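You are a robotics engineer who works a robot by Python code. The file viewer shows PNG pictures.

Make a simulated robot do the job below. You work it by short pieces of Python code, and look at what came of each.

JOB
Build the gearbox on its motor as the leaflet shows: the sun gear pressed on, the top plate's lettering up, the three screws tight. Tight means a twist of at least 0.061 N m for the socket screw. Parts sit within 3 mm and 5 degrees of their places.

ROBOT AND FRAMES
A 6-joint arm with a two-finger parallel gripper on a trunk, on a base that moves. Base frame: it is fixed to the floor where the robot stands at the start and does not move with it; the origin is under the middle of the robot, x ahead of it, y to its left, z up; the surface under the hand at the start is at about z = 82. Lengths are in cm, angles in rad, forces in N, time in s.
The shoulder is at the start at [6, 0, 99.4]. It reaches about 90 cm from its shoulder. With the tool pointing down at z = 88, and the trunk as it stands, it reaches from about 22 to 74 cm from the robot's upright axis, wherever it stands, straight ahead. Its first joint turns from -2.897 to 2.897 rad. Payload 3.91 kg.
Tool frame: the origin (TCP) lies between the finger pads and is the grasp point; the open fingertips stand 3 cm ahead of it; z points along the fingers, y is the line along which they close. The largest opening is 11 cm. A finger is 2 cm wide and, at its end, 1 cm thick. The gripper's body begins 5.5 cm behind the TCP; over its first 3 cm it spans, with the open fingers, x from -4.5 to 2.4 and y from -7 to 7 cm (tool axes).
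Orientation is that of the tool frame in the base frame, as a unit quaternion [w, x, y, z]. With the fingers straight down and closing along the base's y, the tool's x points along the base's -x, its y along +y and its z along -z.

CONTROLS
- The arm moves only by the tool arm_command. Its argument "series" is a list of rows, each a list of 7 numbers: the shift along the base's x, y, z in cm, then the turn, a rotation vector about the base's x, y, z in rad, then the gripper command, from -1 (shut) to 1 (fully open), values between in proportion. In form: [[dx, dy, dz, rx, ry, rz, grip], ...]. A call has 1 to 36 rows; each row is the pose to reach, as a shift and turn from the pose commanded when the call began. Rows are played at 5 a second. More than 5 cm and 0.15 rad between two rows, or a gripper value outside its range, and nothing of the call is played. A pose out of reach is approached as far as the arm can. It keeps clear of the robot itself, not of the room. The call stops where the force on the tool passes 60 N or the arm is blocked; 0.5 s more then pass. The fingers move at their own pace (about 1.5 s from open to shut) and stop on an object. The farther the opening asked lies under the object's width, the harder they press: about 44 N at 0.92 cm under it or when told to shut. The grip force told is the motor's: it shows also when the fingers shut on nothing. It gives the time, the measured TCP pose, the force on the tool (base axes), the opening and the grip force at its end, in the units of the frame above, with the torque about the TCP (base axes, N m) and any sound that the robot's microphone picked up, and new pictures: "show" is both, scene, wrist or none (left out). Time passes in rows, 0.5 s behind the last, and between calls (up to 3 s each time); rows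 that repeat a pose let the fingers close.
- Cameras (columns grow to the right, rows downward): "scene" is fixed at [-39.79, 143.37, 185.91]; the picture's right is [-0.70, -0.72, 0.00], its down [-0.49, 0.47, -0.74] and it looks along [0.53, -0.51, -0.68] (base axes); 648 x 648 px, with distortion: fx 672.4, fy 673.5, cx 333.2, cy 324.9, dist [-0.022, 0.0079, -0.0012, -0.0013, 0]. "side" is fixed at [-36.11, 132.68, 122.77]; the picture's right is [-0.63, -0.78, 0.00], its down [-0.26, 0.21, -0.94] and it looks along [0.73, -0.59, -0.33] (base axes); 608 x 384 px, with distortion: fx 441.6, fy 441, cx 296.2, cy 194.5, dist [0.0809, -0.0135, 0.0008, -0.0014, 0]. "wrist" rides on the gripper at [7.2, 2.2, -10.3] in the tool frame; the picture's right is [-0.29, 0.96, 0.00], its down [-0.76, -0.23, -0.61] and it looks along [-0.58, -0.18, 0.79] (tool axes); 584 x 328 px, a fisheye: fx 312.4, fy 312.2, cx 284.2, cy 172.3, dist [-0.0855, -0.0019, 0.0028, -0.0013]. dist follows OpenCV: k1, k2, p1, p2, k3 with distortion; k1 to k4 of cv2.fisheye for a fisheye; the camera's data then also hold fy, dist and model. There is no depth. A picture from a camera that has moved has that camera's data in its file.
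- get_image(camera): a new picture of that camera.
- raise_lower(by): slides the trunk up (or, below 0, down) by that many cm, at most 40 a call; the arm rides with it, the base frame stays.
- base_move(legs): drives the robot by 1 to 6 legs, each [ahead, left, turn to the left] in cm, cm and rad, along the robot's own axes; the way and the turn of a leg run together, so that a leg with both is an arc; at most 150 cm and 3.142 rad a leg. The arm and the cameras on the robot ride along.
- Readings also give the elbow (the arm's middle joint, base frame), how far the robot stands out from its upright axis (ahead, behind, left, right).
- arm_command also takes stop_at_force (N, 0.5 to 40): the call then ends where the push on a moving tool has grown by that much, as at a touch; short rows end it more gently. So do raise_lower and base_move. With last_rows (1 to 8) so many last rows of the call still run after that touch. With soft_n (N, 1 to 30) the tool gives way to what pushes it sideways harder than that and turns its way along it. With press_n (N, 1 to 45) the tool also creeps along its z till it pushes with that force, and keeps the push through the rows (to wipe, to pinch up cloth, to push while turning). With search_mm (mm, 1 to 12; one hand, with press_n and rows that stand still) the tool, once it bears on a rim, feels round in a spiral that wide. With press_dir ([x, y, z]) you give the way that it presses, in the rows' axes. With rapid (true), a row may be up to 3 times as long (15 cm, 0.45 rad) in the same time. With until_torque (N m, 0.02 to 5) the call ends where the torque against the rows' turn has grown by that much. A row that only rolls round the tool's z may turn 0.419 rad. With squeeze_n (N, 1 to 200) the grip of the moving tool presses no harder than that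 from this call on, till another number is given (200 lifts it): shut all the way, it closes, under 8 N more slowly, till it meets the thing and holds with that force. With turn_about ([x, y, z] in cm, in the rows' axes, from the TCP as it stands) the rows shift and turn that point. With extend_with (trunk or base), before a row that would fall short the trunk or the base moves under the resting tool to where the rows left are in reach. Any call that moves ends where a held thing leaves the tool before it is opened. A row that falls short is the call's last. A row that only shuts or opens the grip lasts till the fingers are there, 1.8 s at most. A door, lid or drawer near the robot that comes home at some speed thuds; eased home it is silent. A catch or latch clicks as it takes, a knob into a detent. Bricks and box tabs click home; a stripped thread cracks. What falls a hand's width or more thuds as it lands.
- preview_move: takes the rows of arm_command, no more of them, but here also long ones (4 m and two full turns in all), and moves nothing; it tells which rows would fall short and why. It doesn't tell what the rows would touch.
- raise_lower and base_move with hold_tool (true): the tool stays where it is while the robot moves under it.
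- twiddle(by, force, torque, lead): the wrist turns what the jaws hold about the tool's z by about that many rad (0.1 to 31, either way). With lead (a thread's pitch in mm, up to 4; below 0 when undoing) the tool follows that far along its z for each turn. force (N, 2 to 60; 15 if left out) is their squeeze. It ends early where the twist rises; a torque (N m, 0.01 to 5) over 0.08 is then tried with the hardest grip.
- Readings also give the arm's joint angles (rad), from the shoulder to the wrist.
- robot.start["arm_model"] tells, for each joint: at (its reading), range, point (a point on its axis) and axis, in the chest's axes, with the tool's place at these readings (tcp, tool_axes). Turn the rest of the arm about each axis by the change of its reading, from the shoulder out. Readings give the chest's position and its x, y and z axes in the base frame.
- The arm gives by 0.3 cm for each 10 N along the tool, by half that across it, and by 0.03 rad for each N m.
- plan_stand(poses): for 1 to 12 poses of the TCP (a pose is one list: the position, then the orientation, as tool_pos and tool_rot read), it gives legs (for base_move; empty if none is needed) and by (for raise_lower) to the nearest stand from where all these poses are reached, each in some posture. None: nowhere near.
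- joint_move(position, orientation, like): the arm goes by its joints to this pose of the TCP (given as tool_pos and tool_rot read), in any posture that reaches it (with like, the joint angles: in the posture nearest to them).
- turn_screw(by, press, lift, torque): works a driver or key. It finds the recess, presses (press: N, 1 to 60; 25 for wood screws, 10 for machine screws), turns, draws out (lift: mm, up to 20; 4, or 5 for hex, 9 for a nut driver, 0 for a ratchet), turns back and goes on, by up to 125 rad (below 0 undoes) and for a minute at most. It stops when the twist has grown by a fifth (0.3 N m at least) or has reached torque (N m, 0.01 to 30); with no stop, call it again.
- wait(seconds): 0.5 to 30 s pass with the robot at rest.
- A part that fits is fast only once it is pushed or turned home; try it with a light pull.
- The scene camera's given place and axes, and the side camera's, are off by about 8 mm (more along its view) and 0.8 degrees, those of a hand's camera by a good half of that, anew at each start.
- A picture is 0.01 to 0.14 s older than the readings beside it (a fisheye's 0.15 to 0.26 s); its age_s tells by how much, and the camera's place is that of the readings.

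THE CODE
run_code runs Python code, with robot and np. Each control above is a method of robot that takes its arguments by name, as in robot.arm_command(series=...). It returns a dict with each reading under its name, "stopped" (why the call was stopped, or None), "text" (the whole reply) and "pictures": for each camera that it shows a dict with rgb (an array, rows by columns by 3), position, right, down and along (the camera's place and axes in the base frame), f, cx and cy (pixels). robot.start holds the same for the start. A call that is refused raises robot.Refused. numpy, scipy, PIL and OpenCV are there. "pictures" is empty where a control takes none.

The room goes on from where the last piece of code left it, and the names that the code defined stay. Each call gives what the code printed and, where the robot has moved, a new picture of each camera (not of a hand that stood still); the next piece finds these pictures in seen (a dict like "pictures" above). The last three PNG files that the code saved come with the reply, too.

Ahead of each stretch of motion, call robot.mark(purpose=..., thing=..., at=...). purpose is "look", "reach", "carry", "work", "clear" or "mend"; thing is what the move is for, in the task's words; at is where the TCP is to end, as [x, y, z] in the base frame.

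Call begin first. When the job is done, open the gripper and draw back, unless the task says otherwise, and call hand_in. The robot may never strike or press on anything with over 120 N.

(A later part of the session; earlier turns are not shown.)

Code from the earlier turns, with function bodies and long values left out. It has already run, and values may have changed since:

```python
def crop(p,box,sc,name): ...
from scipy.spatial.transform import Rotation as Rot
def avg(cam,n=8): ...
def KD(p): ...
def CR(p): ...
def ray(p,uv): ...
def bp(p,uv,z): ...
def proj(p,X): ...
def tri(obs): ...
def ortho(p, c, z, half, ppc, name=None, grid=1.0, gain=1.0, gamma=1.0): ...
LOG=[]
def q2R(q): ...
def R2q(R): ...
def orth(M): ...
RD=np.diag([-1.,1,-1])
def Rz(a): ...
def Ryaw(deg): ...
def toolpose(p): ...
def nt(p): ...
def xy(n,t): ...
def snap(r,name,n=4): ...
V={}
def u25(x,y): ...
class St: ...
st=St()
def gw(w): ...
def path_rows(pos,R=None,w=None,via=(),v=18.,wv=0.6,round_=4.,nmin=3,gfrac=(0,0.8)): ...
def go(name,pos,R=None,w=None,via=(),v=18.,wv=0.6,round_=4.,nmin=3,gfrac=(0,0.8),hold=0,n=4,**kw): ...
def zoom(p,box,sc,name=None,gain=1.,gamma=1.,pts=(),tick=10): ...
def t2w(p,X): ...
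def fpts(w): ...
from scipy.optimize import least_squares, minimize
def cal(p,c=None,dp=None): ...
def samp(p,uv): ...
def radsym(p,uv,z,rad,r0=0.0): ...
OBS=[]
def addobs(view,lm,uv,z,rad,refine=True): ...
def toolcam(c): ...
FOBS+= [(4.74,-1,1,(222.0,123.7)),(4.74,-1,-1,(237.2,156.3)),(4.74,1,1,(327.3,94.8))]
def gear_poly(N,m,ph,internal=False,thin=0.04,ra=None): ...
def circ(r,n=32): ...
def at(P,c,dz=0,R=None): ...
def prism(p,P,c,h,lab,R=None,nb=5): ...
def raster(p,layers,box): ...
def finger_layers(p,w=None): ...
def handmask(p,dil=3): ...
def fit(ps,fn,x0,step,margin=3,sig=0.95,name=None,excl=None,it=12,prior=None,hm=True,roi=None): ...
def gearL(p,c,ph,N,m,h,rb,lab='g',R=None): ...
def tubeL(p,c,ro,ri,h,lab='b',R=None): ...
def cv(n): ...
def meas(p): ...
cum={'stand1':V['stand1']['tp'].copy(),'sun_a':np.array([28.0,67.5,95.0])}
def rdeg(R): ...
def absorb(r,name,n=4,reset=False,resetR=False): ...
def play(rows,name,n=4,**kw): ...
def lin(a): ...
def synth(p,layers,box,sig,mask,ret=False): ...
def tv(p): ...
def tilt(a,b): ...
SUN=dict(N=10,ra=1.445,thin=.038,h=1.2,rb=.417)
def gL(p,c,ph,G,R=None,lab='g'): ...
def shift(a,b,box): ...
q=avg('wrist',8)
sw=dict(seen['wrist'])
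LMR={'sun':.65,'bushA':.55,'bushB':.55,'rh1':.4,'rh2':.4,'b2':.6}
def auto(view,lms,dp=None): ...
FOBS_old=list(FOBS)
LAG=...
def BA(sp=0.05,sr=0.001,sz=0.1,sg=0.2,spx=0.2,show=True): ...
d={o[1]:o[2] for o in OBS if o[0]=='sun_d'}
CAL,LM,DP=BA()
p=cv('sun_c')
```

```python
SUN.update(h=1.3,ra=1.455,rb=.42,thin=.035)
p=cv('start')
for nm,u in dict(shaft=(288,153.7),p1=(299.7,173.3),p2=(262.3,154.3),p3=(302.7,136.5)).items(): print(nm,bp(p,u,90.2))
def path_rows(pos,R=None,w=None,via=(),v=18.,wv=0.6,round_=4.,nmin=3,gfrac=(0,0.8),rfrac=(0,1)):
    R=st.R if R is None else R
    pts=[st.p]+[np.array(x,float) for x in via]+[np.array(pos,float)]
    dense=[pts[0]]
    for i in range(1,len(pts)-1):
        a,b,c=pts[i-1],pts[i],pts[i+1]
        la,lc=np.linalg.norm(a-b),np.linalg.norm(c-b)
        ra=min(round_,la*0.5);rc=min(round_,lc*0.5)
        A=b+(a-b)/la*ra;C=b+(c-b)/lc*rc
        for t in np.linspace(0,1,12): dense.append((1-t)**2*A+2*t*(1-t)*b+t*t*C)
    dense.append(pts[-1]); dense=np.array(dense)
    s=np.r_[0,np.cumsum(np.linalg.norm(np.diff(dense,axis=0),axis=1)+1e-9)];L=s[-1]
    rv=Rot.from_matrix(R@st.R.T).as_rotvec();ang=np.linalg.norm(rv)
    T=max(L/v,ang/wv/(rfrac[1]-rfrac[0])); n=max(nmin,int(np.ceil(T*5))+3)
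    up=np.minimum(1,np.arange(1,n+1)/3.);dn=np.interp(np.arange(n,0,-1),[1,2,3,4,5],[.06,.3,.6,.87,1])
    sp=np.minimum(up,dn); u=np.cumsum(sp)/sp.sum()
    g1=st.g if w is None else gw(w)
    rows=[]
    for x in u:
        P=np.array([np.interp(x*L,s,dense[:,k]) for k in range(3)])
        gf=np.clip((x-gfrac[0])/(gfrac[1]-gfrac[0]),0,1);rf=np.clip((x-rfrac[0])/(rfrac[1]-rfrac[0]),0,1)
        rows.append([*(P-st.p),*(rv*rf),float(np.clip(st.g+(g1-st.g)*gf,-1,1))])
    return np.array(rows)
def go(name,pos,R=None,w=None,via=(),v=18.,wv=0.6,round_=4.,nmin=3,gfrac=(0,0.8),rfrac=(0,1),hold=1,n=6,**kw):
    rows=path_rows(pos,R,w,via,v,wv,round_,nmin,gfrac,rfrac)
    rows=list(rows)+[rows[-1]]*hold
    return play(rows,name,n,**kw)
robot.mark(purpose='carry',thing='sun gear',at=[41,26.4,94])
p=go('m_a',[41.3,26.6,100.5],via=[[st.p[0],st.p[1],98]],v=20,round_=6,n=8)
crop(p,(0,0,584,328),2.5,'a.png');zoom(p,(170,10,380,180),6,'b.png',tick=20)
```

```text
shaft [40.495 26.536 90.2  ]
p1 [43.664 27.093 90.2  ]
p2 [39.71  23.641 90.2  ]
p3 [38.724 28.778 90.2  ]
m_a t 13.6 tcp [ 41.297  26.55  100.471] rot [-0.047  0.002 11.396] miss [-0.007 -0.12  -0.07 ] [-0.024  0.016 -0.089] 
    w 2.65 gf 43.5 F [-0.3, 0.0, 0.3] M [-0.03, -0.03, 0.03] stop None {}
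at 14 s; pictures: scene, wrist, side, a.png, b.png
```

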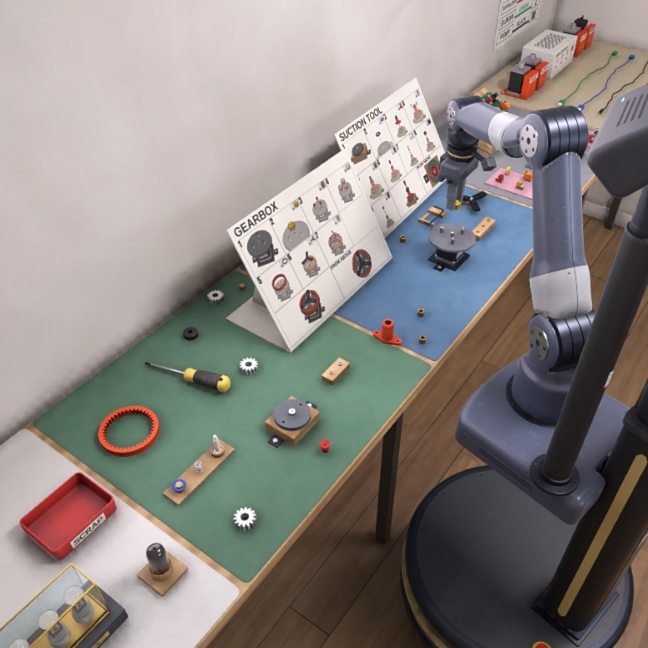

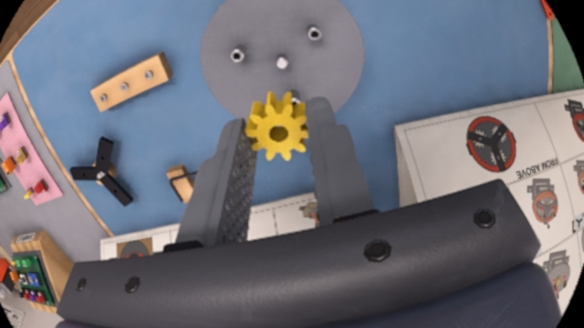

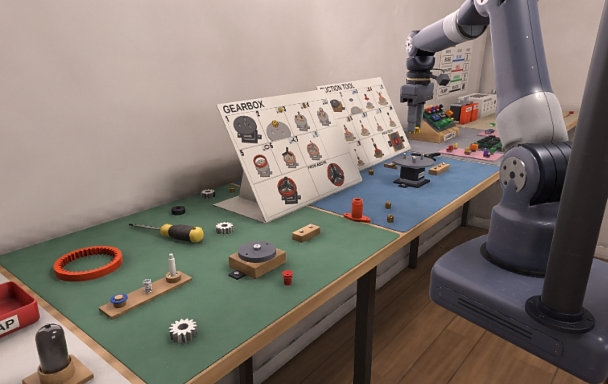

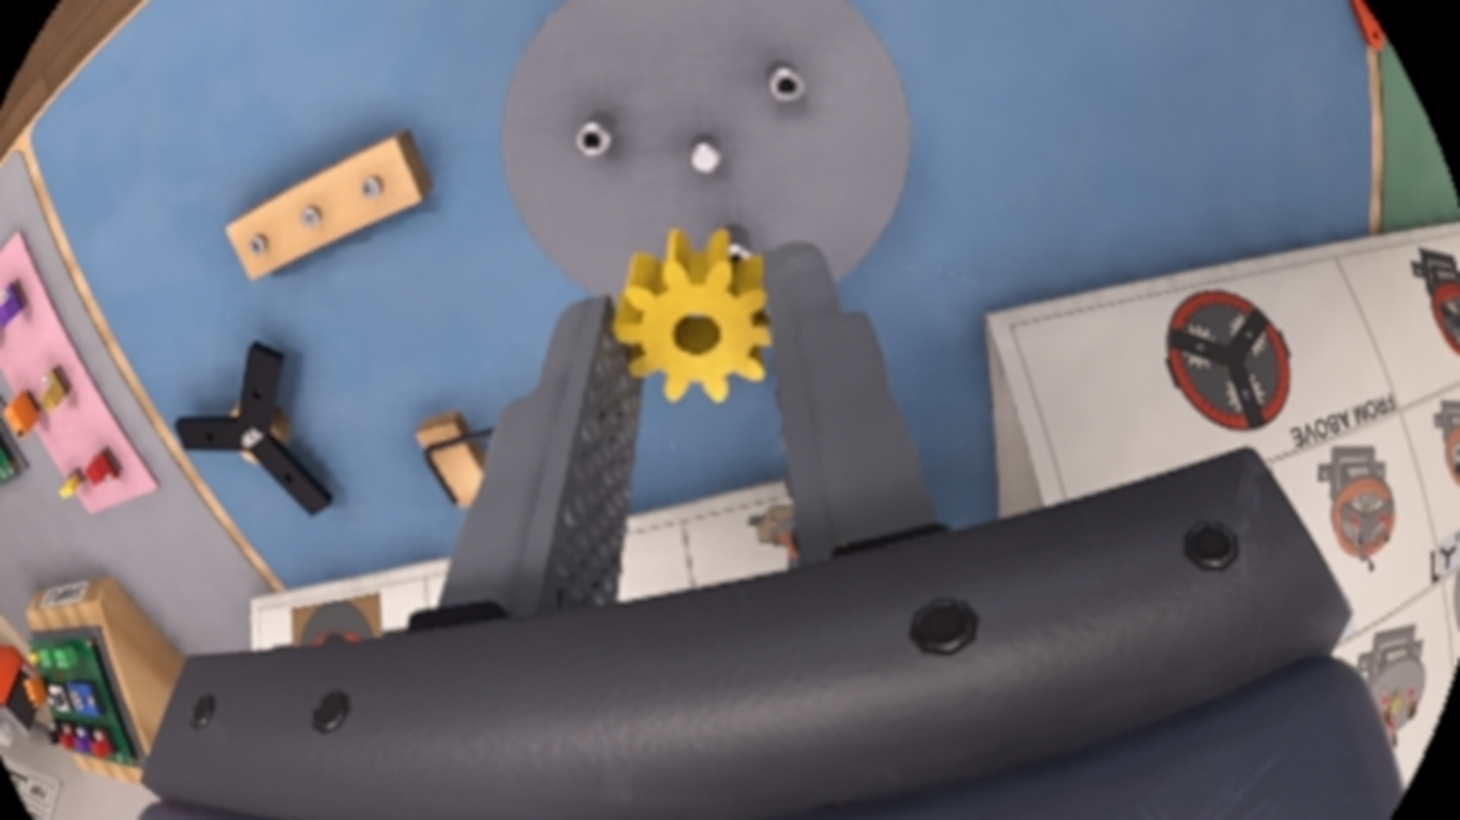

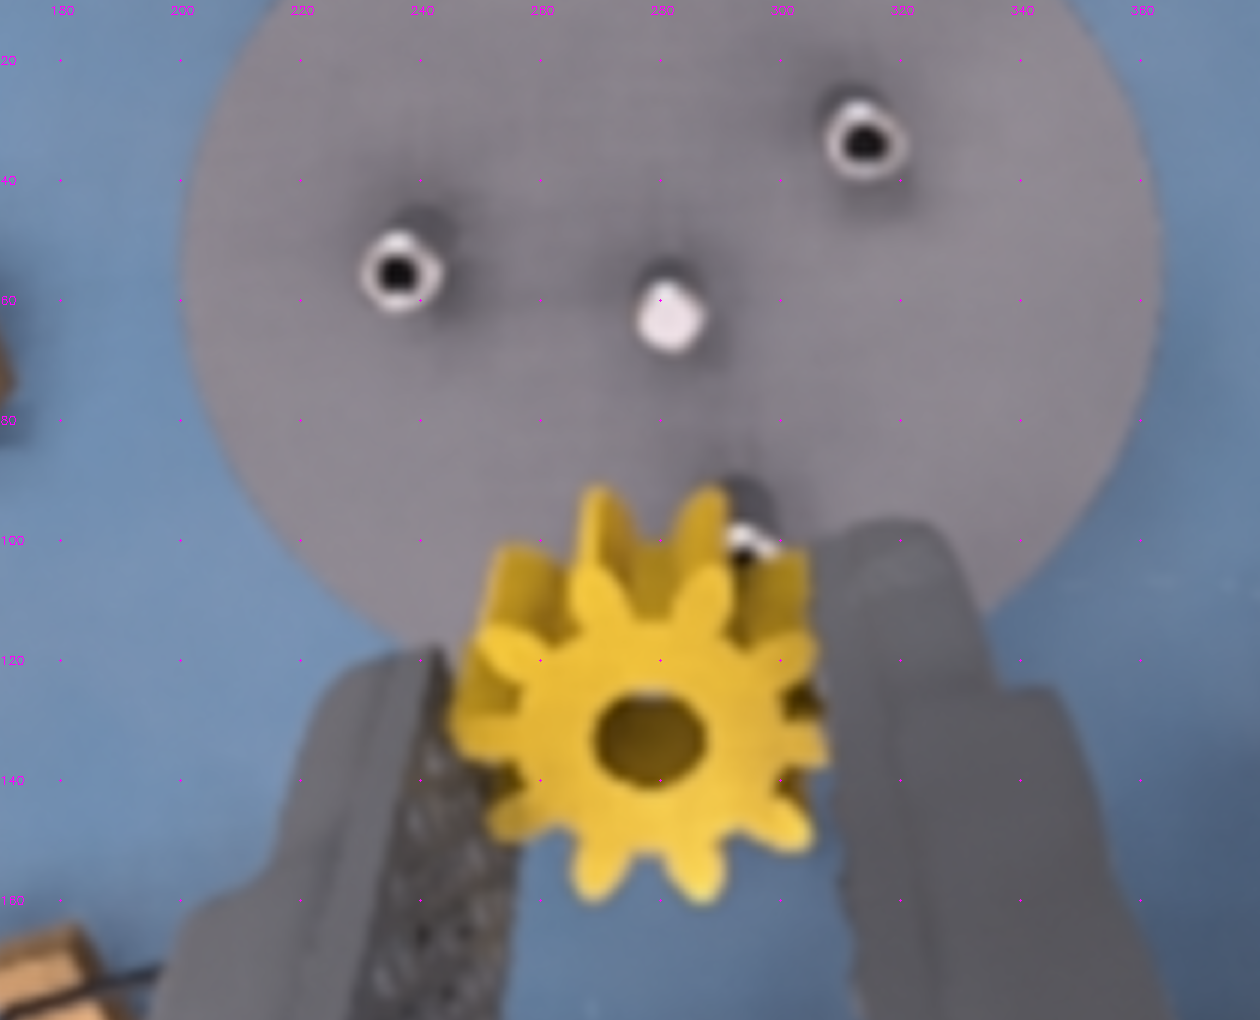

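```python
for v,d in {'start':dict(shaft=(288,153.7),p1=(299.7,173.3),p2=(262.3,154.3),p3=(302.7,136.5),sc1=(204.8,156.3),sc2=(188.3,164.5)),'m_a':dict(shaft=(281.7,63),p2=(236.3,55.5),p3=(314.3,33.8),sc1=u25(372,187),sc2=u25(311,217))}.items():
    for l,u in d.items(): addobs(v,l,np.array(u),84 if l[:2]=='sc' else 90.2,.4 if l!='shaft' else .55)
LMR.update(p1=.33,p2=.33,p3=.33,shaft=.55,sc1=.45,sc2=.45,sc3=.45)
CAL,LM,DP=BA()
def edge_circle(p,c,z,r,ths,span=0.35,wt=(1,0,-1),sign=0):
    pts=[];hm=handmask(p,4)
    for th in ths:
        rs=np.linspace(r-span,r+span,41);P=np.c_[c[0]+rs*np.cos(th),c[1]+rs*np.sin(th),rs*0+z];uv=proj(p,P)
        if uv[:,1].min()<2 or uv[:,0].min()<2 or uv[:,0].max()>581 or uv[:,1].max()>325 or hm[uv[:,1].astype(int),uv[:,0].astype(int)].any(): continue
        v=lin(samp(p,uv))@np.array(wt,float);a,b=v[:6].mean(),v[-6:].mean()
        if abs(a-b)<15 or sign*(b-a)<0: continue
        f=(v-a)/(b-a);i=np.argmax(f>0.5)
        if i<4 or i>36: continue
        t=(0.5-f[i-1])/(f[i]-f[i-1]);pts.append(uv[i-1]+t*(uv[i]-uv[i-1]))
    return np.array(pts)
E={'start':edge_circle(cv('start'),(40.5,26.5),88.6,6.15,np.radians(np.arange(-95,80,4)),.6),'m_a':edge_circle(cv('m_a'),(40.5,26.5),88.6,6.15,np.radians(np.r_[np.arange(-150,-35,3),np.arange(35,150,3)]),.45)}
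print({k:len(v) for k,v in E.items()})
r=least_squares(lambda x:np.concatenate([np.linalg.norm(bp(cv(k),e,x[2])[:,:2]-x[:2],axis=1)-x[3] for k,e in E.items()]),[40.5,26.5,88.6,6.1],loss='soft_l1',f_scale=.02);print('plate',r.x,r.fun.std())
x,e=fit(tv('m_a'),lambda p,x:gL(p,x[:3],x[3],dict(SUN,h=x[4])),[-.2,0,-2.2,0,1.3],[.01,.01,.02,.01,.03],it=20);print(x,e)
x,e=fit(tv('m_a'),lambda p,x:gL(p,x[:3],x[3],SUN,tilt(x[4],x[5])),[*x[:4],0,0],[.01,.01,.02,.01,.015,.015],it=20);print(x,e)
p=cv('m_a')
zoom(p,(60,128,145,213),11,'a.png',gamma=.55,tick=0);zoom(p,(450,90,584,300),5.5,'b.png',tick=0)
zoom(V['start'],(245,115,325,190),13,'c.png',pts=proj(cv('start'),[LM['shaft'],LM['p2'],LM['p3']]+[[*LM[k][:2],r.x[2]] for k in('shaft','p2','p3')]))
```

```text
cost 38.95543395696527 t [-0.663  0.035  0.758] +- [0.036 0.035 0.109] r [-0.008  0.204 -0.137] +- [0.119 0.112 0.072] finger [-0.037  0.229 -0.007] [0.098 0.035 0.01 ] rms 0.09774244113082643 0.2738033235184484
   b2 [28.134 85.981 82.59 ]
   bushA [31.06  48.52  83.403]
   bushB [24.827 55.111 83.462]
   h1 [27.529 88.621 85.438]
   h2 [26.499 93.929 85.443]
   p2 [39.473 23.797 90.585]
   p3 [38.477 28.884 90.613]
   pl1 [44.95  88.181 83.444]
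   rh1 [28.442 59.149 82.587]
   rh2 [33.583 60.689 82.618]
   sc1 [41.342 14.026 84.3  ]
   sc2 [42.201 10.368 83.606]
   shaft [40.414 26.633 90.351]
   sun [29.149 66.637 83.39 ]
   m_a [ 0.01  -0.033  0.028] [-0.02   0.    -0.003]
   stand1 [-0.042  0.158  0.008] [-0.016 -0.007  0.019]
   start [ 0.013  0.031 -0.026] [ 0.02  -0.001  0.008]
   sun_a [-0.108  0.146  0.107] [ 0.049  0.014 -0.13 ]
   sun_b [ 0.002 -0.002  0.07 ] [-0.01  -0.001  0.019]
   sun_c [ 0.005 -0.033  0.289] [ 0.006 -0.    -0.159]
   sun_d [-0.022  0.01   0.034] [-0.013 -0.001 -0.022]
[]
{'start': 44, 'm_a': 57}
plate [40.483 26.601 88.754  5.924] 0.013247326840147924
[-0.138  0.011 -2.176 -0.002  1.447] 13.354146648989293
[-0.145  0.01  -2.169  0.005  0.035 -0.009] 13.084744575866695
at 14 s; pictures: a.png, b.png, c.png
```

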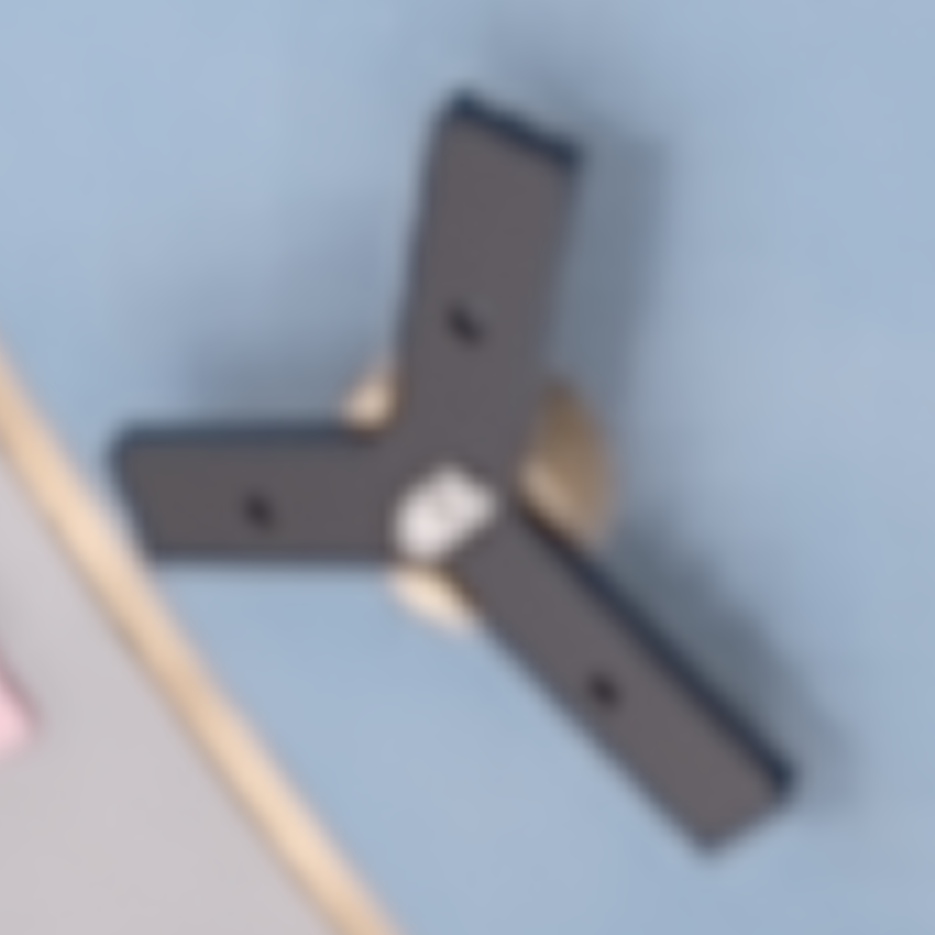

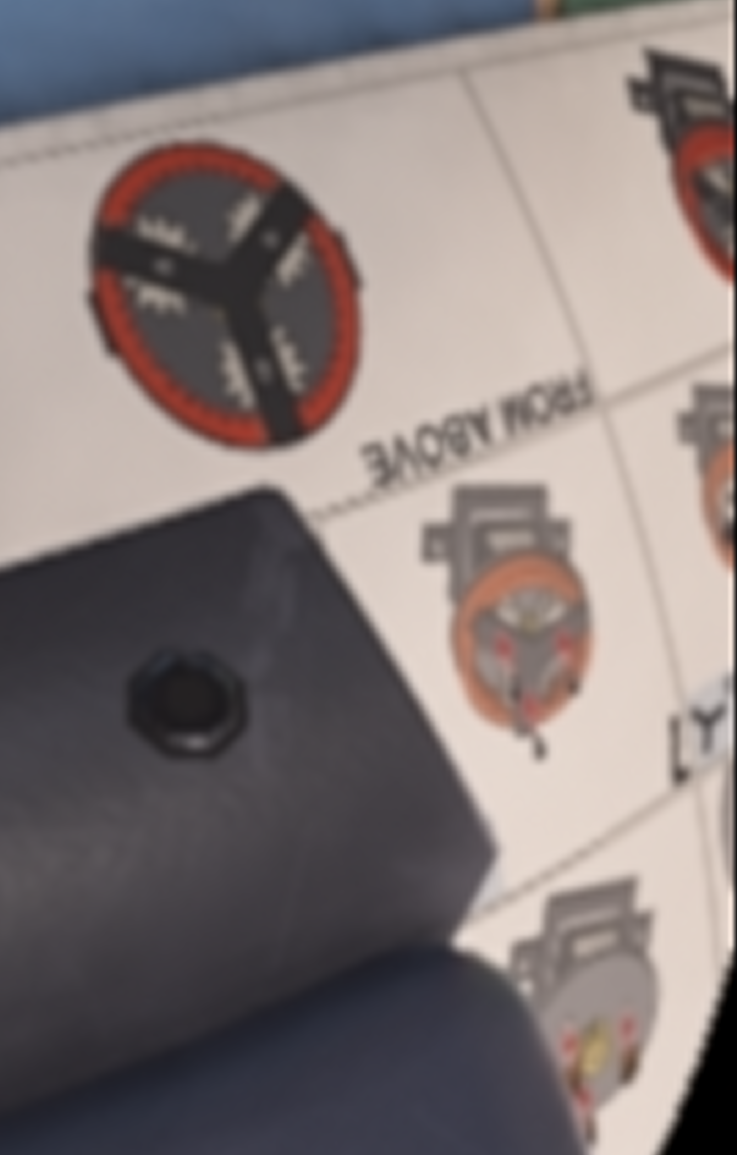

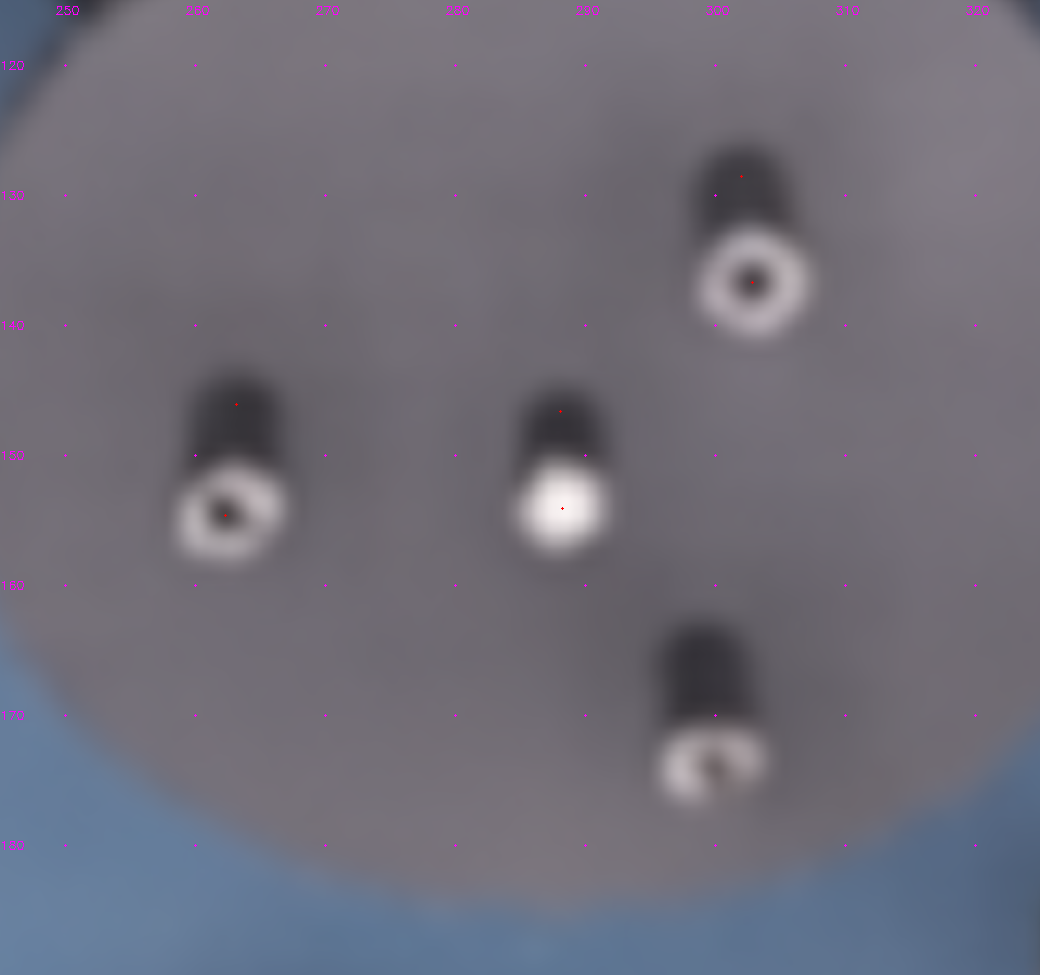

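```python
MC=np.array([40.45,26.62]);MA=np.radians(11.0);ZP=88.85;ZT=90.57
def hand2w(h,R=None): return (st.R if R is None else R)@RD@np.array(h,float)
hs=np.array([-0.135,0.01,-3.49])
Rg=Ryaw(11.0)
p=go('m_b',np.r_[MC,90.8]-hand2w(hs,Rg),Rg,v=8,n=8)
zoom(p,(130,0,430,200),4.5,'a.png',tick=20,pts=proj(cal(p),[LM['p2'],LM['p3']]))
```

```text
m_b t 15.4 tcp [40.575 26.645 94.283] rot [-0.009  0.005 11.131] miss [-0.022  0.022 -0.016] [-0.022  0.01   0.315] 
    w 2.65 gf 44.0 F [0.2, 0.1, -0.2] M [-0.03, -0.01, -0.01] stop None {}
at 15 s; pictures: scene, wrist, side, a.png
```

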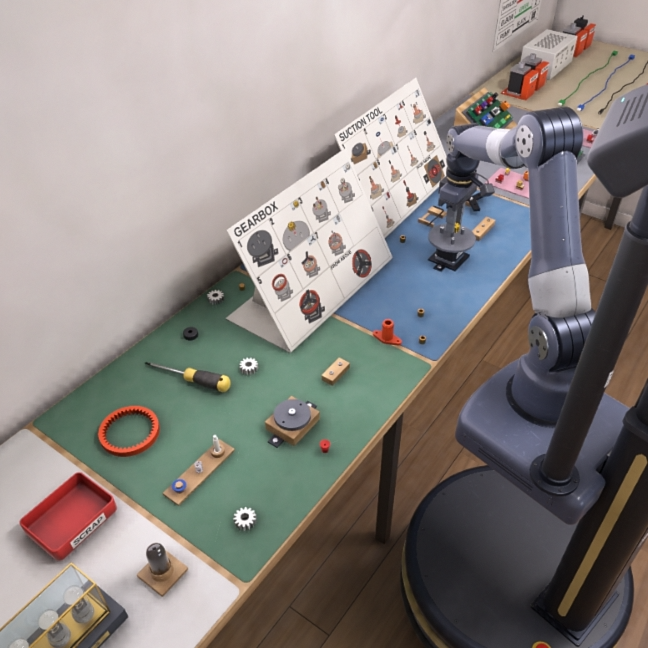

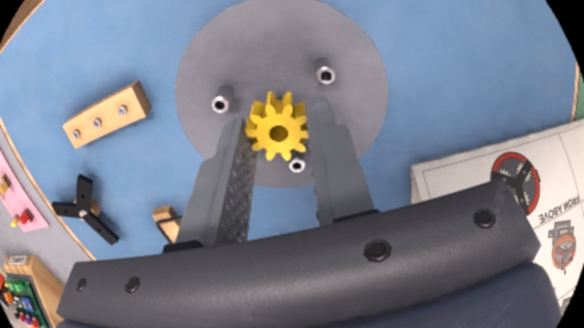

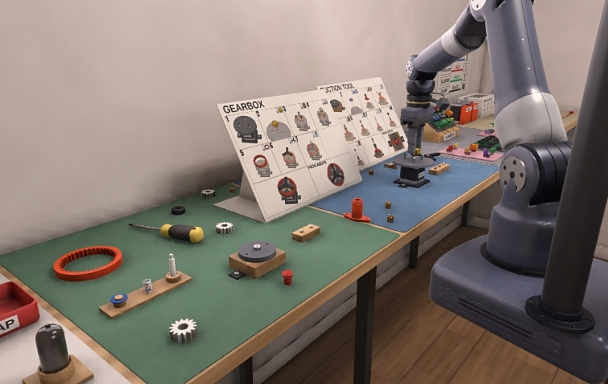

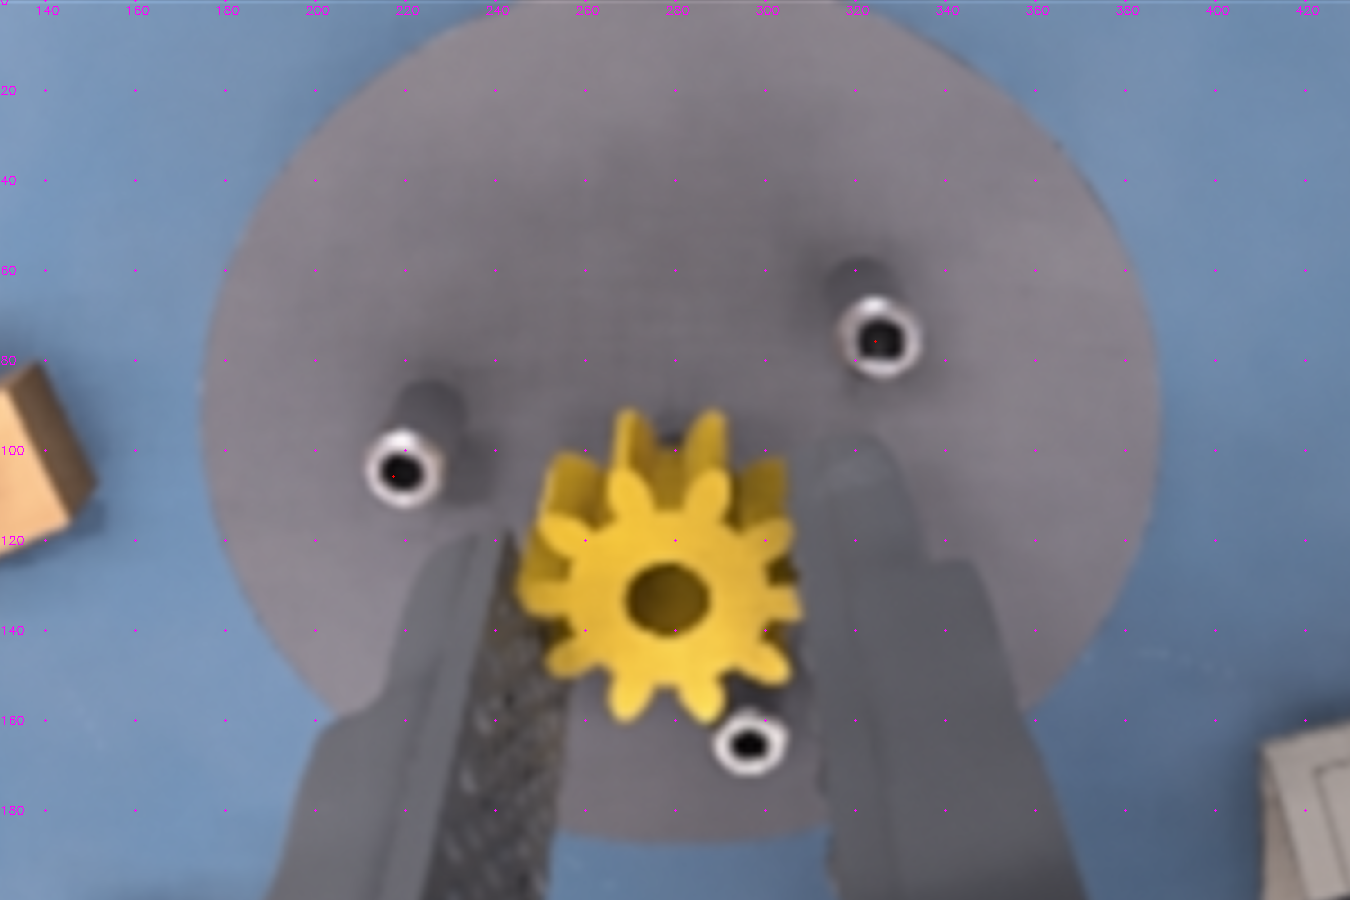

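```python
for l,u in dict(p1=(296.3,165.2),p2=(219.2,104.7),p3=(325.6,75.7)).items(): addobs('m_b',l,np.array(u),90.5,.33)
OBS[:]=[o for o in OBS if o[1] not in('sc1','sc2')]
CAL,LM,DP=BA()
def plate_edge(p,r=5.93,z=None,span=.3):
    z=ZP if z is None else z
    ths=np.radians(np.arange(0,360,3));ok=[(p['position'][:2]-MC)@np.array([np.cos(t),np.sin(t)])<r+.3 for t in ths]
    return edge_circle(p,MC,z,r,ths[ok],span,sign=-1)
E={k:plate_edge(cv(k),span=.3 if k!='start' else .6) for k in('start','m_a','m_b')}
def posts(c=None,a=None,z=None):
    c=MC if c is None else c;a=MA if a is None else a;z=ZT if z is None else z
    return {k:np.array([c[0]+3*np.cos(a+d),c[1]+3*np.sin(a+d),z]) for k,d in(('p1',0),('p2',-2*np.pi/3),('p3',2*np.pi/3))}
def f(x):
    out=[];D=x[6:].reshape(-1,6);PP=posts(x[:2],x[2],x[3])
    for i,k in enumerate(E):
        p=cal(V[k],dp=D[i]);sc=312/np.linalg.norm(p['position']-PP['p1'])
        out.append((np.linalg.norm(bp(p,E[k],x[4])[:,:2]-x[:2],axis=1)-x[5])*sc/0.5)
        out+=[(proj(p,PP[o[1]])-o[2])/.2 for o in OBS if o[0]==k and o[1] in PP]
    return np.r_[np.concatenate(out),(D[:,:3]/.05).ravel(),(D[:,3:]/.001).ravel()]
r=least_squares(f,np.r_[MC,MA,ZT,ZP,5.93,np.zeros(18)],loss='soft_l1',x_scale='jac');print(r.x[:6],np.degrees(r.x[2]),r.x[6:].reshape(-1,6),r.fun.std(),np.sqrt(np.diag(np.linalg.inv(r.jac.T@r.jac)))[:6])
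MC=r.x[:2].copy();MA,ZT,ZP,RP=r.x[2:6];d=r.x[6:].reshape(-1,6)[2];pb=cal(V['m_b'],dp=d)
x,e=fit(tv('m_b'),lambda p,x:gL(p,x[:3],x[3],SUN),[-.2,0,-2.2,0],[.01,.01,.02,.01],it=20);print(x,e)
u=radsym(tv('m_b'),(278.2,133.2),-2.2,.65)
for z in(-2.1,-2.15,-2.2,-2.25):
    h=bp(tv('m_b'),u,z);print(h,pb['tp']+hand2w(h,pb['tR'])-np.r_[MC,0])
print('from grasp view',RD@cv('sun_d')['tR'].T@(LM['sun']-cv('sun_d')['tp']))
```

```text
cost 29.670405596002677 t [-0.663  0.024  0.753] +- [0.036 0.033 0.109] r [-0.058  0.212 -0.135] +- [0.112 0.11  0.067] finger [-0.037  0.229 -0.007] [0.098 0.035 0.01 ] rms 0.062296688175715285 0.2893081068358847
   b2 [28.123 85.967 82.629]
   bushA [31.039 48.549 83.415]
   bushB [24.816 55.13  83.48 ]
   h1 [27.519 88.602 85.475]
   h2 [26.491 93.905 85.485]
   p1 [43.72  27.193 90.131]
   p2 [39.516 23.806 90.465]
   p3 [38.51  28.914 90.525]
   pl1 [44.915 88.161 83.496]
   rh1 [28.424 59.168 82.617]
   rh2 [33.557 60.705 82.649]
   shaft [40.458 26.653 90.238]
   sun [29.128 66.643 83.429]
   m_a [ 0.03  -0.015 -0.001] [-0.004 -0.007  0.003]
   m_b [ 0.003 -0.041  0.043] [-0.003 -0.007  0.002]
   stand1 [-0.034  0.124  0.006] [-0.013 -0.008  0.02 ]
   start [ 0.003  0.049 -0.043] [ 0.011  0.016 -0.   ]
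   sun_a [-0.109  0.142  0.105] [ 0.049  0.015 -0.131]
   sun_b [-0.004  0.001  0.076] [-0.009 -0.     0.017]
   sun_c [ 0.    -0.028  0.299] [ 0.007  0.    -0.166]
   sun_d [-0.026  0.011  0.04 ] [-0.015 -0.002 -0.025]
[]
[40.471 26.657  0.19  90.521 88.797  5.88 ] 10.883452213072065 [[-0.013  0.049 -0.016  0.     0.     0.   ]
 [ 0.029 -0.008 -0.026  0.    -0.    -0.   ]
 [-0.013 -0.033  0.06  -0.     0.     0.   ]] 0.5910242880538994 [0.038 0.037 0.002 0.055 0.059 0.012]
[-0.163  0.017 -2.132 -0.003] 12.797629644648584
[-0.189  0.018 -2.1  ] [-0.099 -0.065 92.243]
[-0.162  0.008 -2.15 ] [-0.07  -0.069 92.193]
[-0.134 -0.001 -2.2  ] [-0.041 -0.073 92.143]
[-0.107 -0.011 -2.25 ] [-0.013 -0.077 92.093]
from grasp view [-0.266  0.014 -2.133]
at 15 s; pictures: none, as the robot has not moved
```

```python
def descend(name,dxy,dz,step=0.15,force=5,nxy=2,drot=(0,0,0),n=6,**kw):
    N=int(np.ceil(abs(dz)/step));rows=[[*(np.array(dxy)*min(1,(i+1)/nxy)),dz*(i+1)/N,*(np.array(drot)*min(1,(i+1)/nxy)),st.g] for i in range(N)]
    return play(rows,name,n,stop_at_force=force,**kw)
robot.mark(purpose='carry',thing='sun gear',at=[40.67,26.7,92.2])
p=descend('m_c',[.09,.065],-2.1);print(st.r['text'])
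zoom(p,(130,0,430,200),4.5,'a.png',tick=20)
```

```text
m_c t 17.7 tcp [40.661 26.752 93.51 ] rot [-0.055 -0.033 11.184] miss [-0.01   0.048  1.323] [-0.114 -0.096  0.316] 
    w 2.65 gf 43.8 F [1.4, 0.1, 2.1] M [-0.02, 0.0, -0.02] stop stopped in row 9: the force on the tool changed by as much as was asked; the commanded pose now lies on the row's line, as far along as the tool got {'stopped in row 9': "the force on the tool changed by as much as was asked; the commanded pose now lies on the row's line, as far along as the tool got"}
clock: 17.7
tool_pos: [40.64, 26.78, 93.59]
tool_rot: [0.001, -0.099, 0.995, -0.001]
force: [1.4, 0.1, 2.1]
moment: [-0.02, 0.0, -0.02]
width: 2.65
grip_force: 43.8
joint angles: [0.459, 0.649, 0.0, 1.328, -0.002, 1.161, -0.661]
elbow: [13.84, 39.93, 130.2]
joints allow a turn about the tool's z of: [3.665, -2.269]
trunk travel left (down, up): [-43.4, 15.6]
robot x, y, heading: [-9.87, 49.24, 0.003]
stands out: [55.5, 29.6, 29.6, 29.6]
chest position: [-9.55, 48.99, 99.35]
chest axes: [[1.0, -0.0047, -0.0007], [0.0047, 1.0, 0.0], [0.0007, -0.0001, 1.0]]
stopped in row 9: the force on the tool changed by as much as was asked; the commanded pose now lies on the row's line, as far along as the tool got
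at 18 s; pictures: scene, wrist, side, a.png
```

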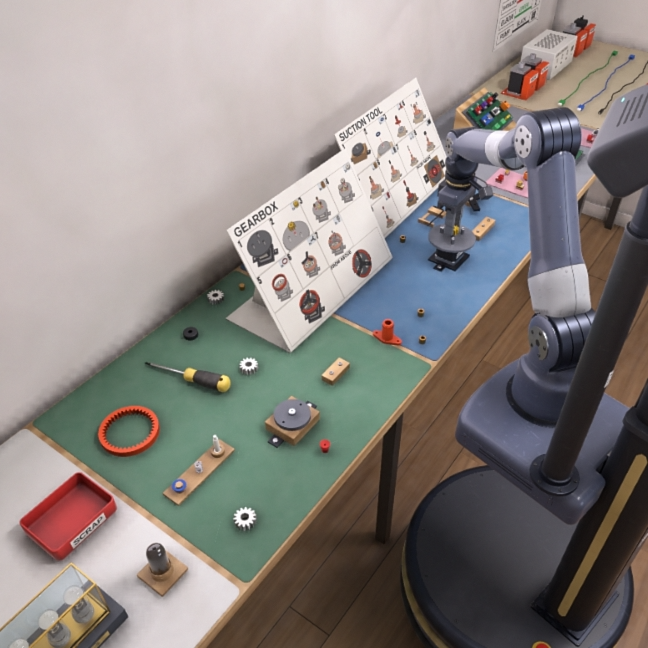

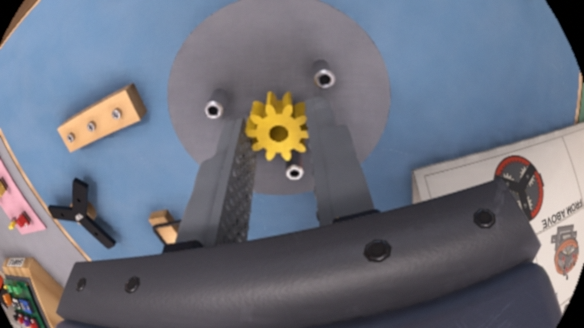

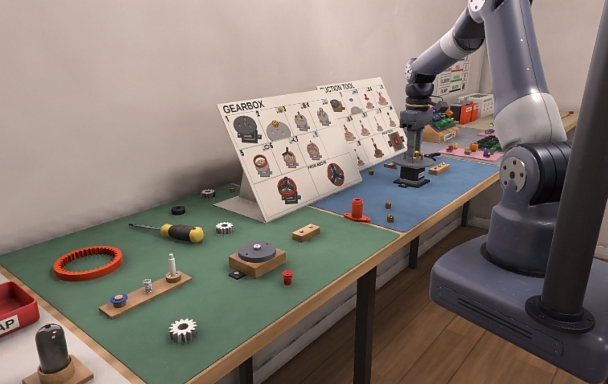

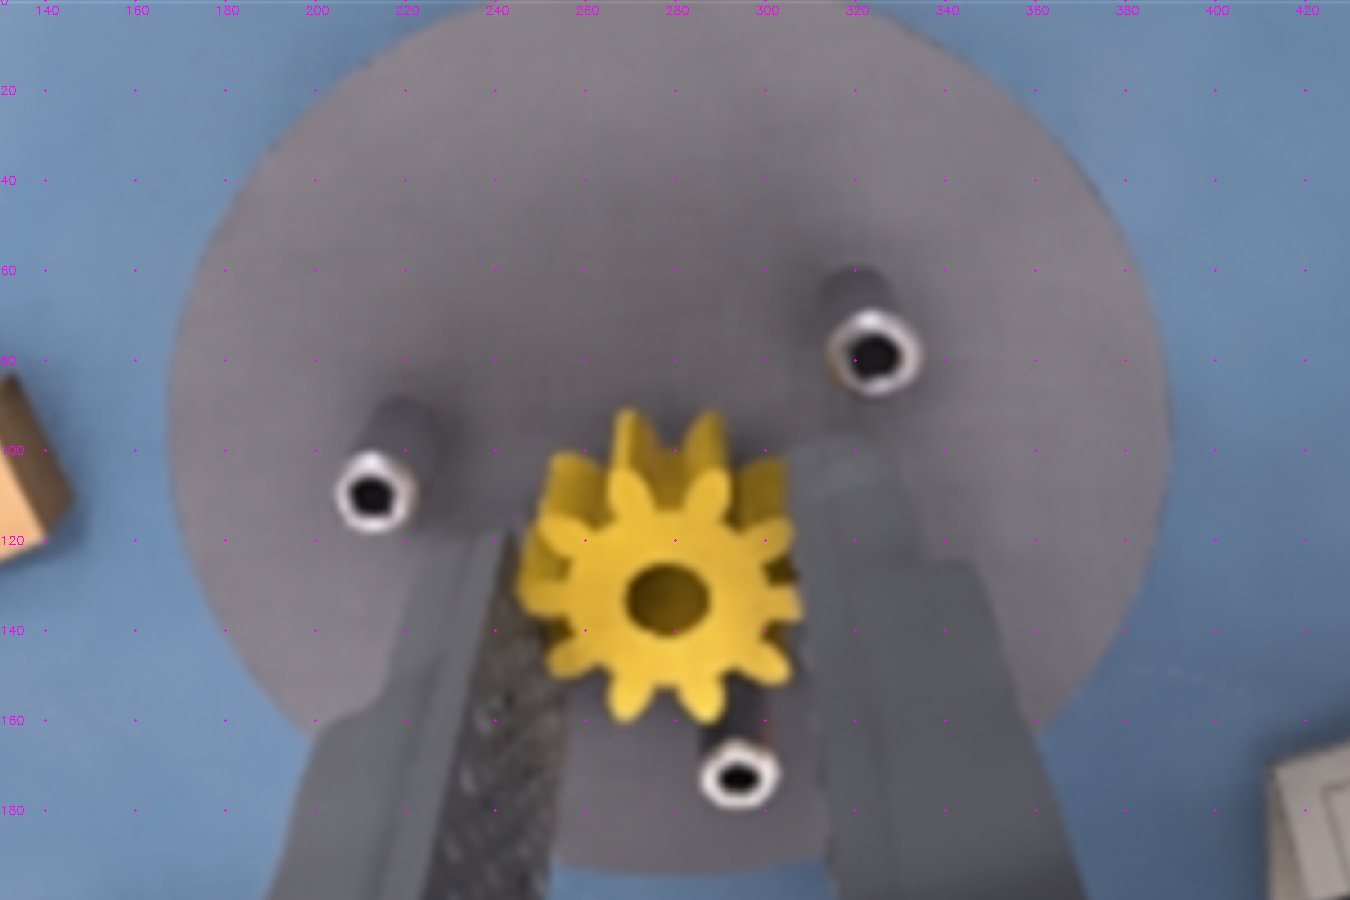

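```python
def mfit(view,use=('p1','p2','p3'),extra=None,show=True,span=.35):
    p0=V[view];d=np.zeros(6)
    for it in range(3):
        p=cal(p0,dp=d);e=plate_edge(p,RP,span=span);PP=posts()
        ob={k:radsym(p,proj(p,PP[k]),ZT,.33) for k in use} if it else {}
        def f(d):
            p=cal(p0,dp=d);sc=312/np.linalg.norm(p['position']-PP['p1'])
            return np.r_[(np.linalg.norm(bp(p,e,ZP)[:,:2]-MC,axis=1)-RP)*sc/0.5,np.ravel([(proj(p,PP[k])-u)/.2 for k,u in ob.items()]),d[:3]/.15,d[3:]/.002]
        r=least_squares(f,d,loss='cauchy' if it else 'soft_l1',x_scale='jac');d=r.x
    p=cal(p0,dp=d);DP[view]=d
    if show: print(view,'mfit',d[:3],np.degrees(d[3:]),'n',len(e),'rms',np.median(np.abs(r.fun[:len(e)]))*.75,r.fun[len(e):-6]*.2,'tcp',p['tp'])
    return p
p=mfit('m_b');p=mfit('m_c')
x,e=fit(tv('m_c'),lambda p,x:gL(p,x[:3],x[3],SUN),[-.2,0,-2.1,0],[.01,.01,.02,.01],it=20);print(x,e,shift(V['m_b'],V['m_c'],(258,110,298,155)))
print(p['tp']+hand2w([-.18,.015,-2.11],p['tR'])-np.r_[MC,0])
for p in LOG[-4:]: print(p['name'],p['r']['joint angles'],p['r']['chest position'],p['r']['chest axes'],p['r']['tool_pos'],toolpose(p)[0])
```

```text
m_b mfit [-0.016 -0.031  0.071] [-0.061  0.034  0.015] n 69 rms 0.1406281804410135 [ 0.286 -0.162  0.036  0.033  0.029  0.13 ] tcp [40.56  26.614 94.355]
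m_c mfit [0.013 0.009 0.041] [-0.123 -0.025  0.037] n 69 rms 0.09644816240397053 [ 0.086 -0.097  0.094  0.046  0.826 -0.021] tcp [40.673 26.762 93.551]
[-0.171  0.02  -2.119 -0.003] 12.35955935467153 [ 0.01  -0.062]
[ 0.026  0.078 91.441]
sun_d [-0.501, 0.536, 0.0, 1.831, -0.003, 0.775, 0.3] [-9.52, 48.97, 99.4] [[1.0, -0.0047, -0.0005], [0.0047, 1.0, -0.0009], [0.0005, 0.0009, 1.0]] [29.47, 66.76, 85.64] [29.487 66.599 85.47 ]
m_a [0.457, 0.593, 0.0, 1.196, -0.002, 1.351, -0.658] [-9.55, 49.0, 99.35] [[1.0, -0.0047, -0.0007], [0.0047, 1.0, 0.0], [0.0007, 0.0, 1.0]] [41.31, 26.5, 100.47] [ 41.277  26.46  100.39 ]
m_b [0.461, 0.639, 0.0, 1.321, -0.002, 1.18, -0.663] [-9.55, 49.0, 99.35] [[1.0, -0.0047, -0.0007], [0.0047, 1.0, 0.0], [0.0007, 0.0, 1.0]] [40.56, 26.76, 94.27] [40.565 26.557 94.278]
m_c [0.459, 0.649, 0.0, 1.328, -0.002, 1.161, -0.661] [-9.55, 48.99, 99.35] [[1.0, -0.0047, -0.0007], [0.0047, 1.0, 0.0], [0.0007, -0.0001, 1.0]] [40.64, 26.78, 93.59] [40.682 26.725 93.43 ]
at 18 s; pictures: none, as the robot has not moved
```

```python
robot.mark(purpose='work',thing='sun gear',at=[40.66,26.69,92.2])
p=play([[0,-.04,0,0,0,0,-1],[0,-.07,0,0,0,0,-1]],'m_d',n=4)
p=play([[0,0,0,0,0,0,-1]]*5,'m_e',n=8,press_n=35,search_mm=2);print(st.r['text'])
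p=mfit('m_d');p=mfit('m_e')
x,e=fit(tv('m_e'),lambda p,x:gL(p,x[:3],x[3],SUN),[-.2,0,-2.1,0],[.01,.01,.02,.01],it=20);print(x,e,shift(V['m_b'],V['m_e'],(258,110,298,155)))
print(p['tp']+hand2w(x[:3],p['tR'])-np.r_[MC,0])
zoom(p,(130,0,430,220),4.5,'a.png',tick=20)
```

```text
m_d t 18.1 tcp [40.654 26.721 93.503] rot [-0.066 -0.04  11.212] miss [-0.011  0.059 -0.011] [-0.093 -0.075  0.256] 
    w 2.65 gf 43.9 F [1.0, -1.1, 1.4] M [-0.01, 0.0, 0.01] stop None {}
m_e t 21.6 tcp [40.709 26.673 92.292] rot [-0.014  0.011 11.241] miss [ 0.054 -0.039 -1.213] [0.055 0.088 0.224] 
    w 2.65 gf 43.8 F [-1.9, 1.3, 0.9] M [-0.03, 0.02, 0.03] stop stopped in row 5: it sank and bears again, or is held from two sides; the commanded pose is now the measured one {'mean force': [0.81, -0.9, 7.61], 'the tool went since the first touch': [0.04, -0.03, -0.08], 'heard': 'snap', 'stopped in row 5': 'it sank and bears again, or is held from two sides; the commanded pose is now the measured one'}
clock: 21.6
tool_pos: [40.7, 26.69, 92.36]
tool_rot: [0.0, -0.099, 0.995, 0.0]
force: [-1.9, 1.3, 0.9]
mean force: [0.81, -0.9, 7.61]
moment: [-0.03, 0.02, 0.03]
width: 2.65
grip_force: 43.8
joint angles: [0.461, 0.67, 0.0, 1.335, 0.0, 1.136, -0.663]
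elbow: [14.58, 39.63, 129.54]
joints allow a turn about the tool's z of: [3.665, -2.269]
the tool went since the first touch: [0.04, -0.03, -0.08]
trunk travel left (down, up): [-43.4, 15.6]
robot x, y, heading: [-9.87, 49.24, 0.003]
stands out: [55.7, 29.6, 29.6, 29.6]
chest position: [-9.58, 49.01, 99.31]
chest axes: [[1.0, -0.0048, -0.0004], [0.0048, 1.0, -0.0001], [0.0004, 0.0001, 1.0]]
heard: snap
stopped in row 5: it sank and bears again, or is held from two sides; the commanded pose is now the measured one
m_d mfit [-0.015  0.022  0.03 ] [-0.138 -0.065 -0.002] n 68 rms 0.12237621762669411 [ 0.031 -0.099  0.071 -0.006  0.18  -0.06 ] tcp [40.639 26.743 93.533]
m_e mfit [-0.01  -0.017  0.001] [ 0.     0.133 -0.042] n 70 rms 0.11278604690932706 [-0.032 -0.371 -0.011  0.042  0.431  0.121] tcp [40.699 26.656 92.292]
Traceback (most recent call last):
  File "code23", line 6, in <module>
    x,e=fit(tv('m_e'),lambda p,x:gL(p,x[:3],x[3],SUN),[-.2,0,-2.1,0],[.01,.01,.02,.01],it=20);print(x,e,shift(V['m_b'],V['m_e'],(258,110,298,155)))
                                                                                                        ~~~~~^^^^^^^^^^^^^^^^^^^^^^^^^^^^^^^^^^^^^
  File "code13", line 13, in shift
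    return cv2.findTransformECC(A,B,np.eye(2,3,dtype=np.float32),cv2.MOTION_TRANSLATION)[1][:,2]
           ~~~~~~~~~~~~~~~~~~~~^^^^^^^^^^^^^^^^^^^^^^^^^^^^^^^^^^^^^^^^^^^^^^^^^^^^^^^^^
cv2.error: OpenCV(4.12.0) /io/opencv/modules/video/src/ecc.cpp:589: error: (-7:Iterations do not converge) The algorithm stopped before its convergence. The correlation is going to be minimized. Images may be uncorrelated or non-overlapped in function 'findTransformECC'
at 22 s; pictures: scene, wrist, side
```

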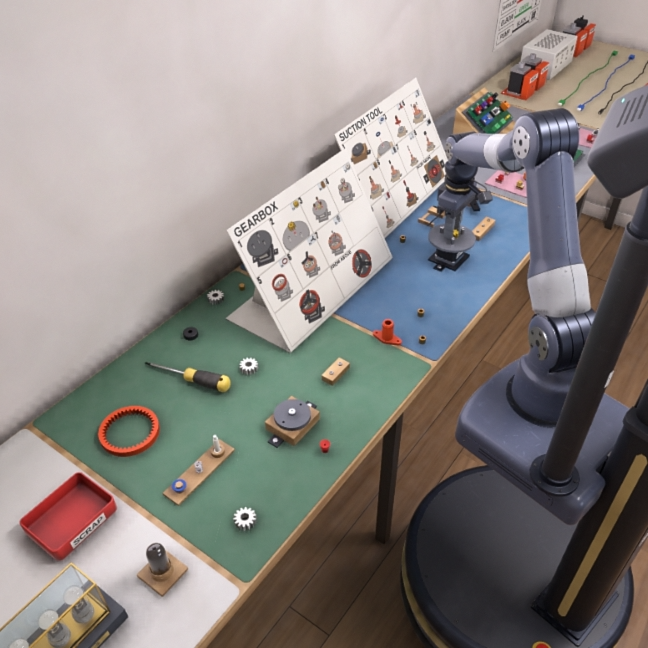

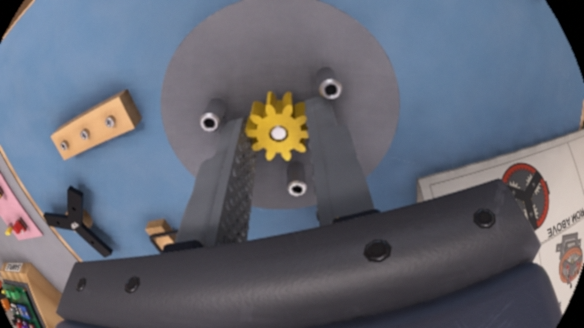

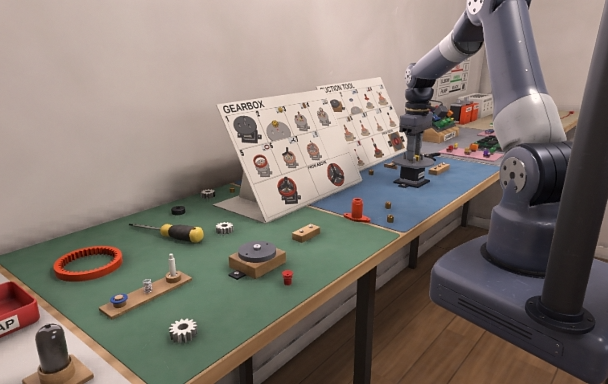

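```python
print(x,e)
robot.mark(purpose='work',thing='sun gear',at=[40.7,26.67,92.4])
p=play([[0,0,.1,0,0,0,-1]]+[[0,0,.2,0,0,0,-1]]*3,'m_f',n=8)
p=mfit('m_f')
x,e=fit(p,lambda p,x:gL(p,x[:3],x[3],SUN),[*MC,90.2,.195],[.01,.01,.02,.01],it=20);print(x,e)
zoom(p,(130,0,430,220),4.5,'a.png',tick=20)
```

```text
[-0.117 -0.    -2.204 -0.002] 21.05030537901456
m_f t 22.4 tcp [40.71  26.673 92.363] rot [-0.006  0.05  11.263] miss [ 0.002  0.    -0.197] [0.043 0.149 0.186] 
    w 2.65 gf 44.1 F [-2.9, 2.0, -2.1] M [-0.03, 0.0, 0.02] stop None {'mean force': [-2.46, 1.31, -2.02]}
m_f mfit [-0.012 -0.017 -0.072] [-0.011  0.074 -0.045] n 70 rms 0.10647392853127843 [-0.03  -0.353  0.015  0.033  0.534  0.14 ] tcp [40.698 26.656 92.292]
[40.538 26.64  90.156  0.194] 21.09663343954727
at 22 s; pictures: scene, wrist, side, a.png
```

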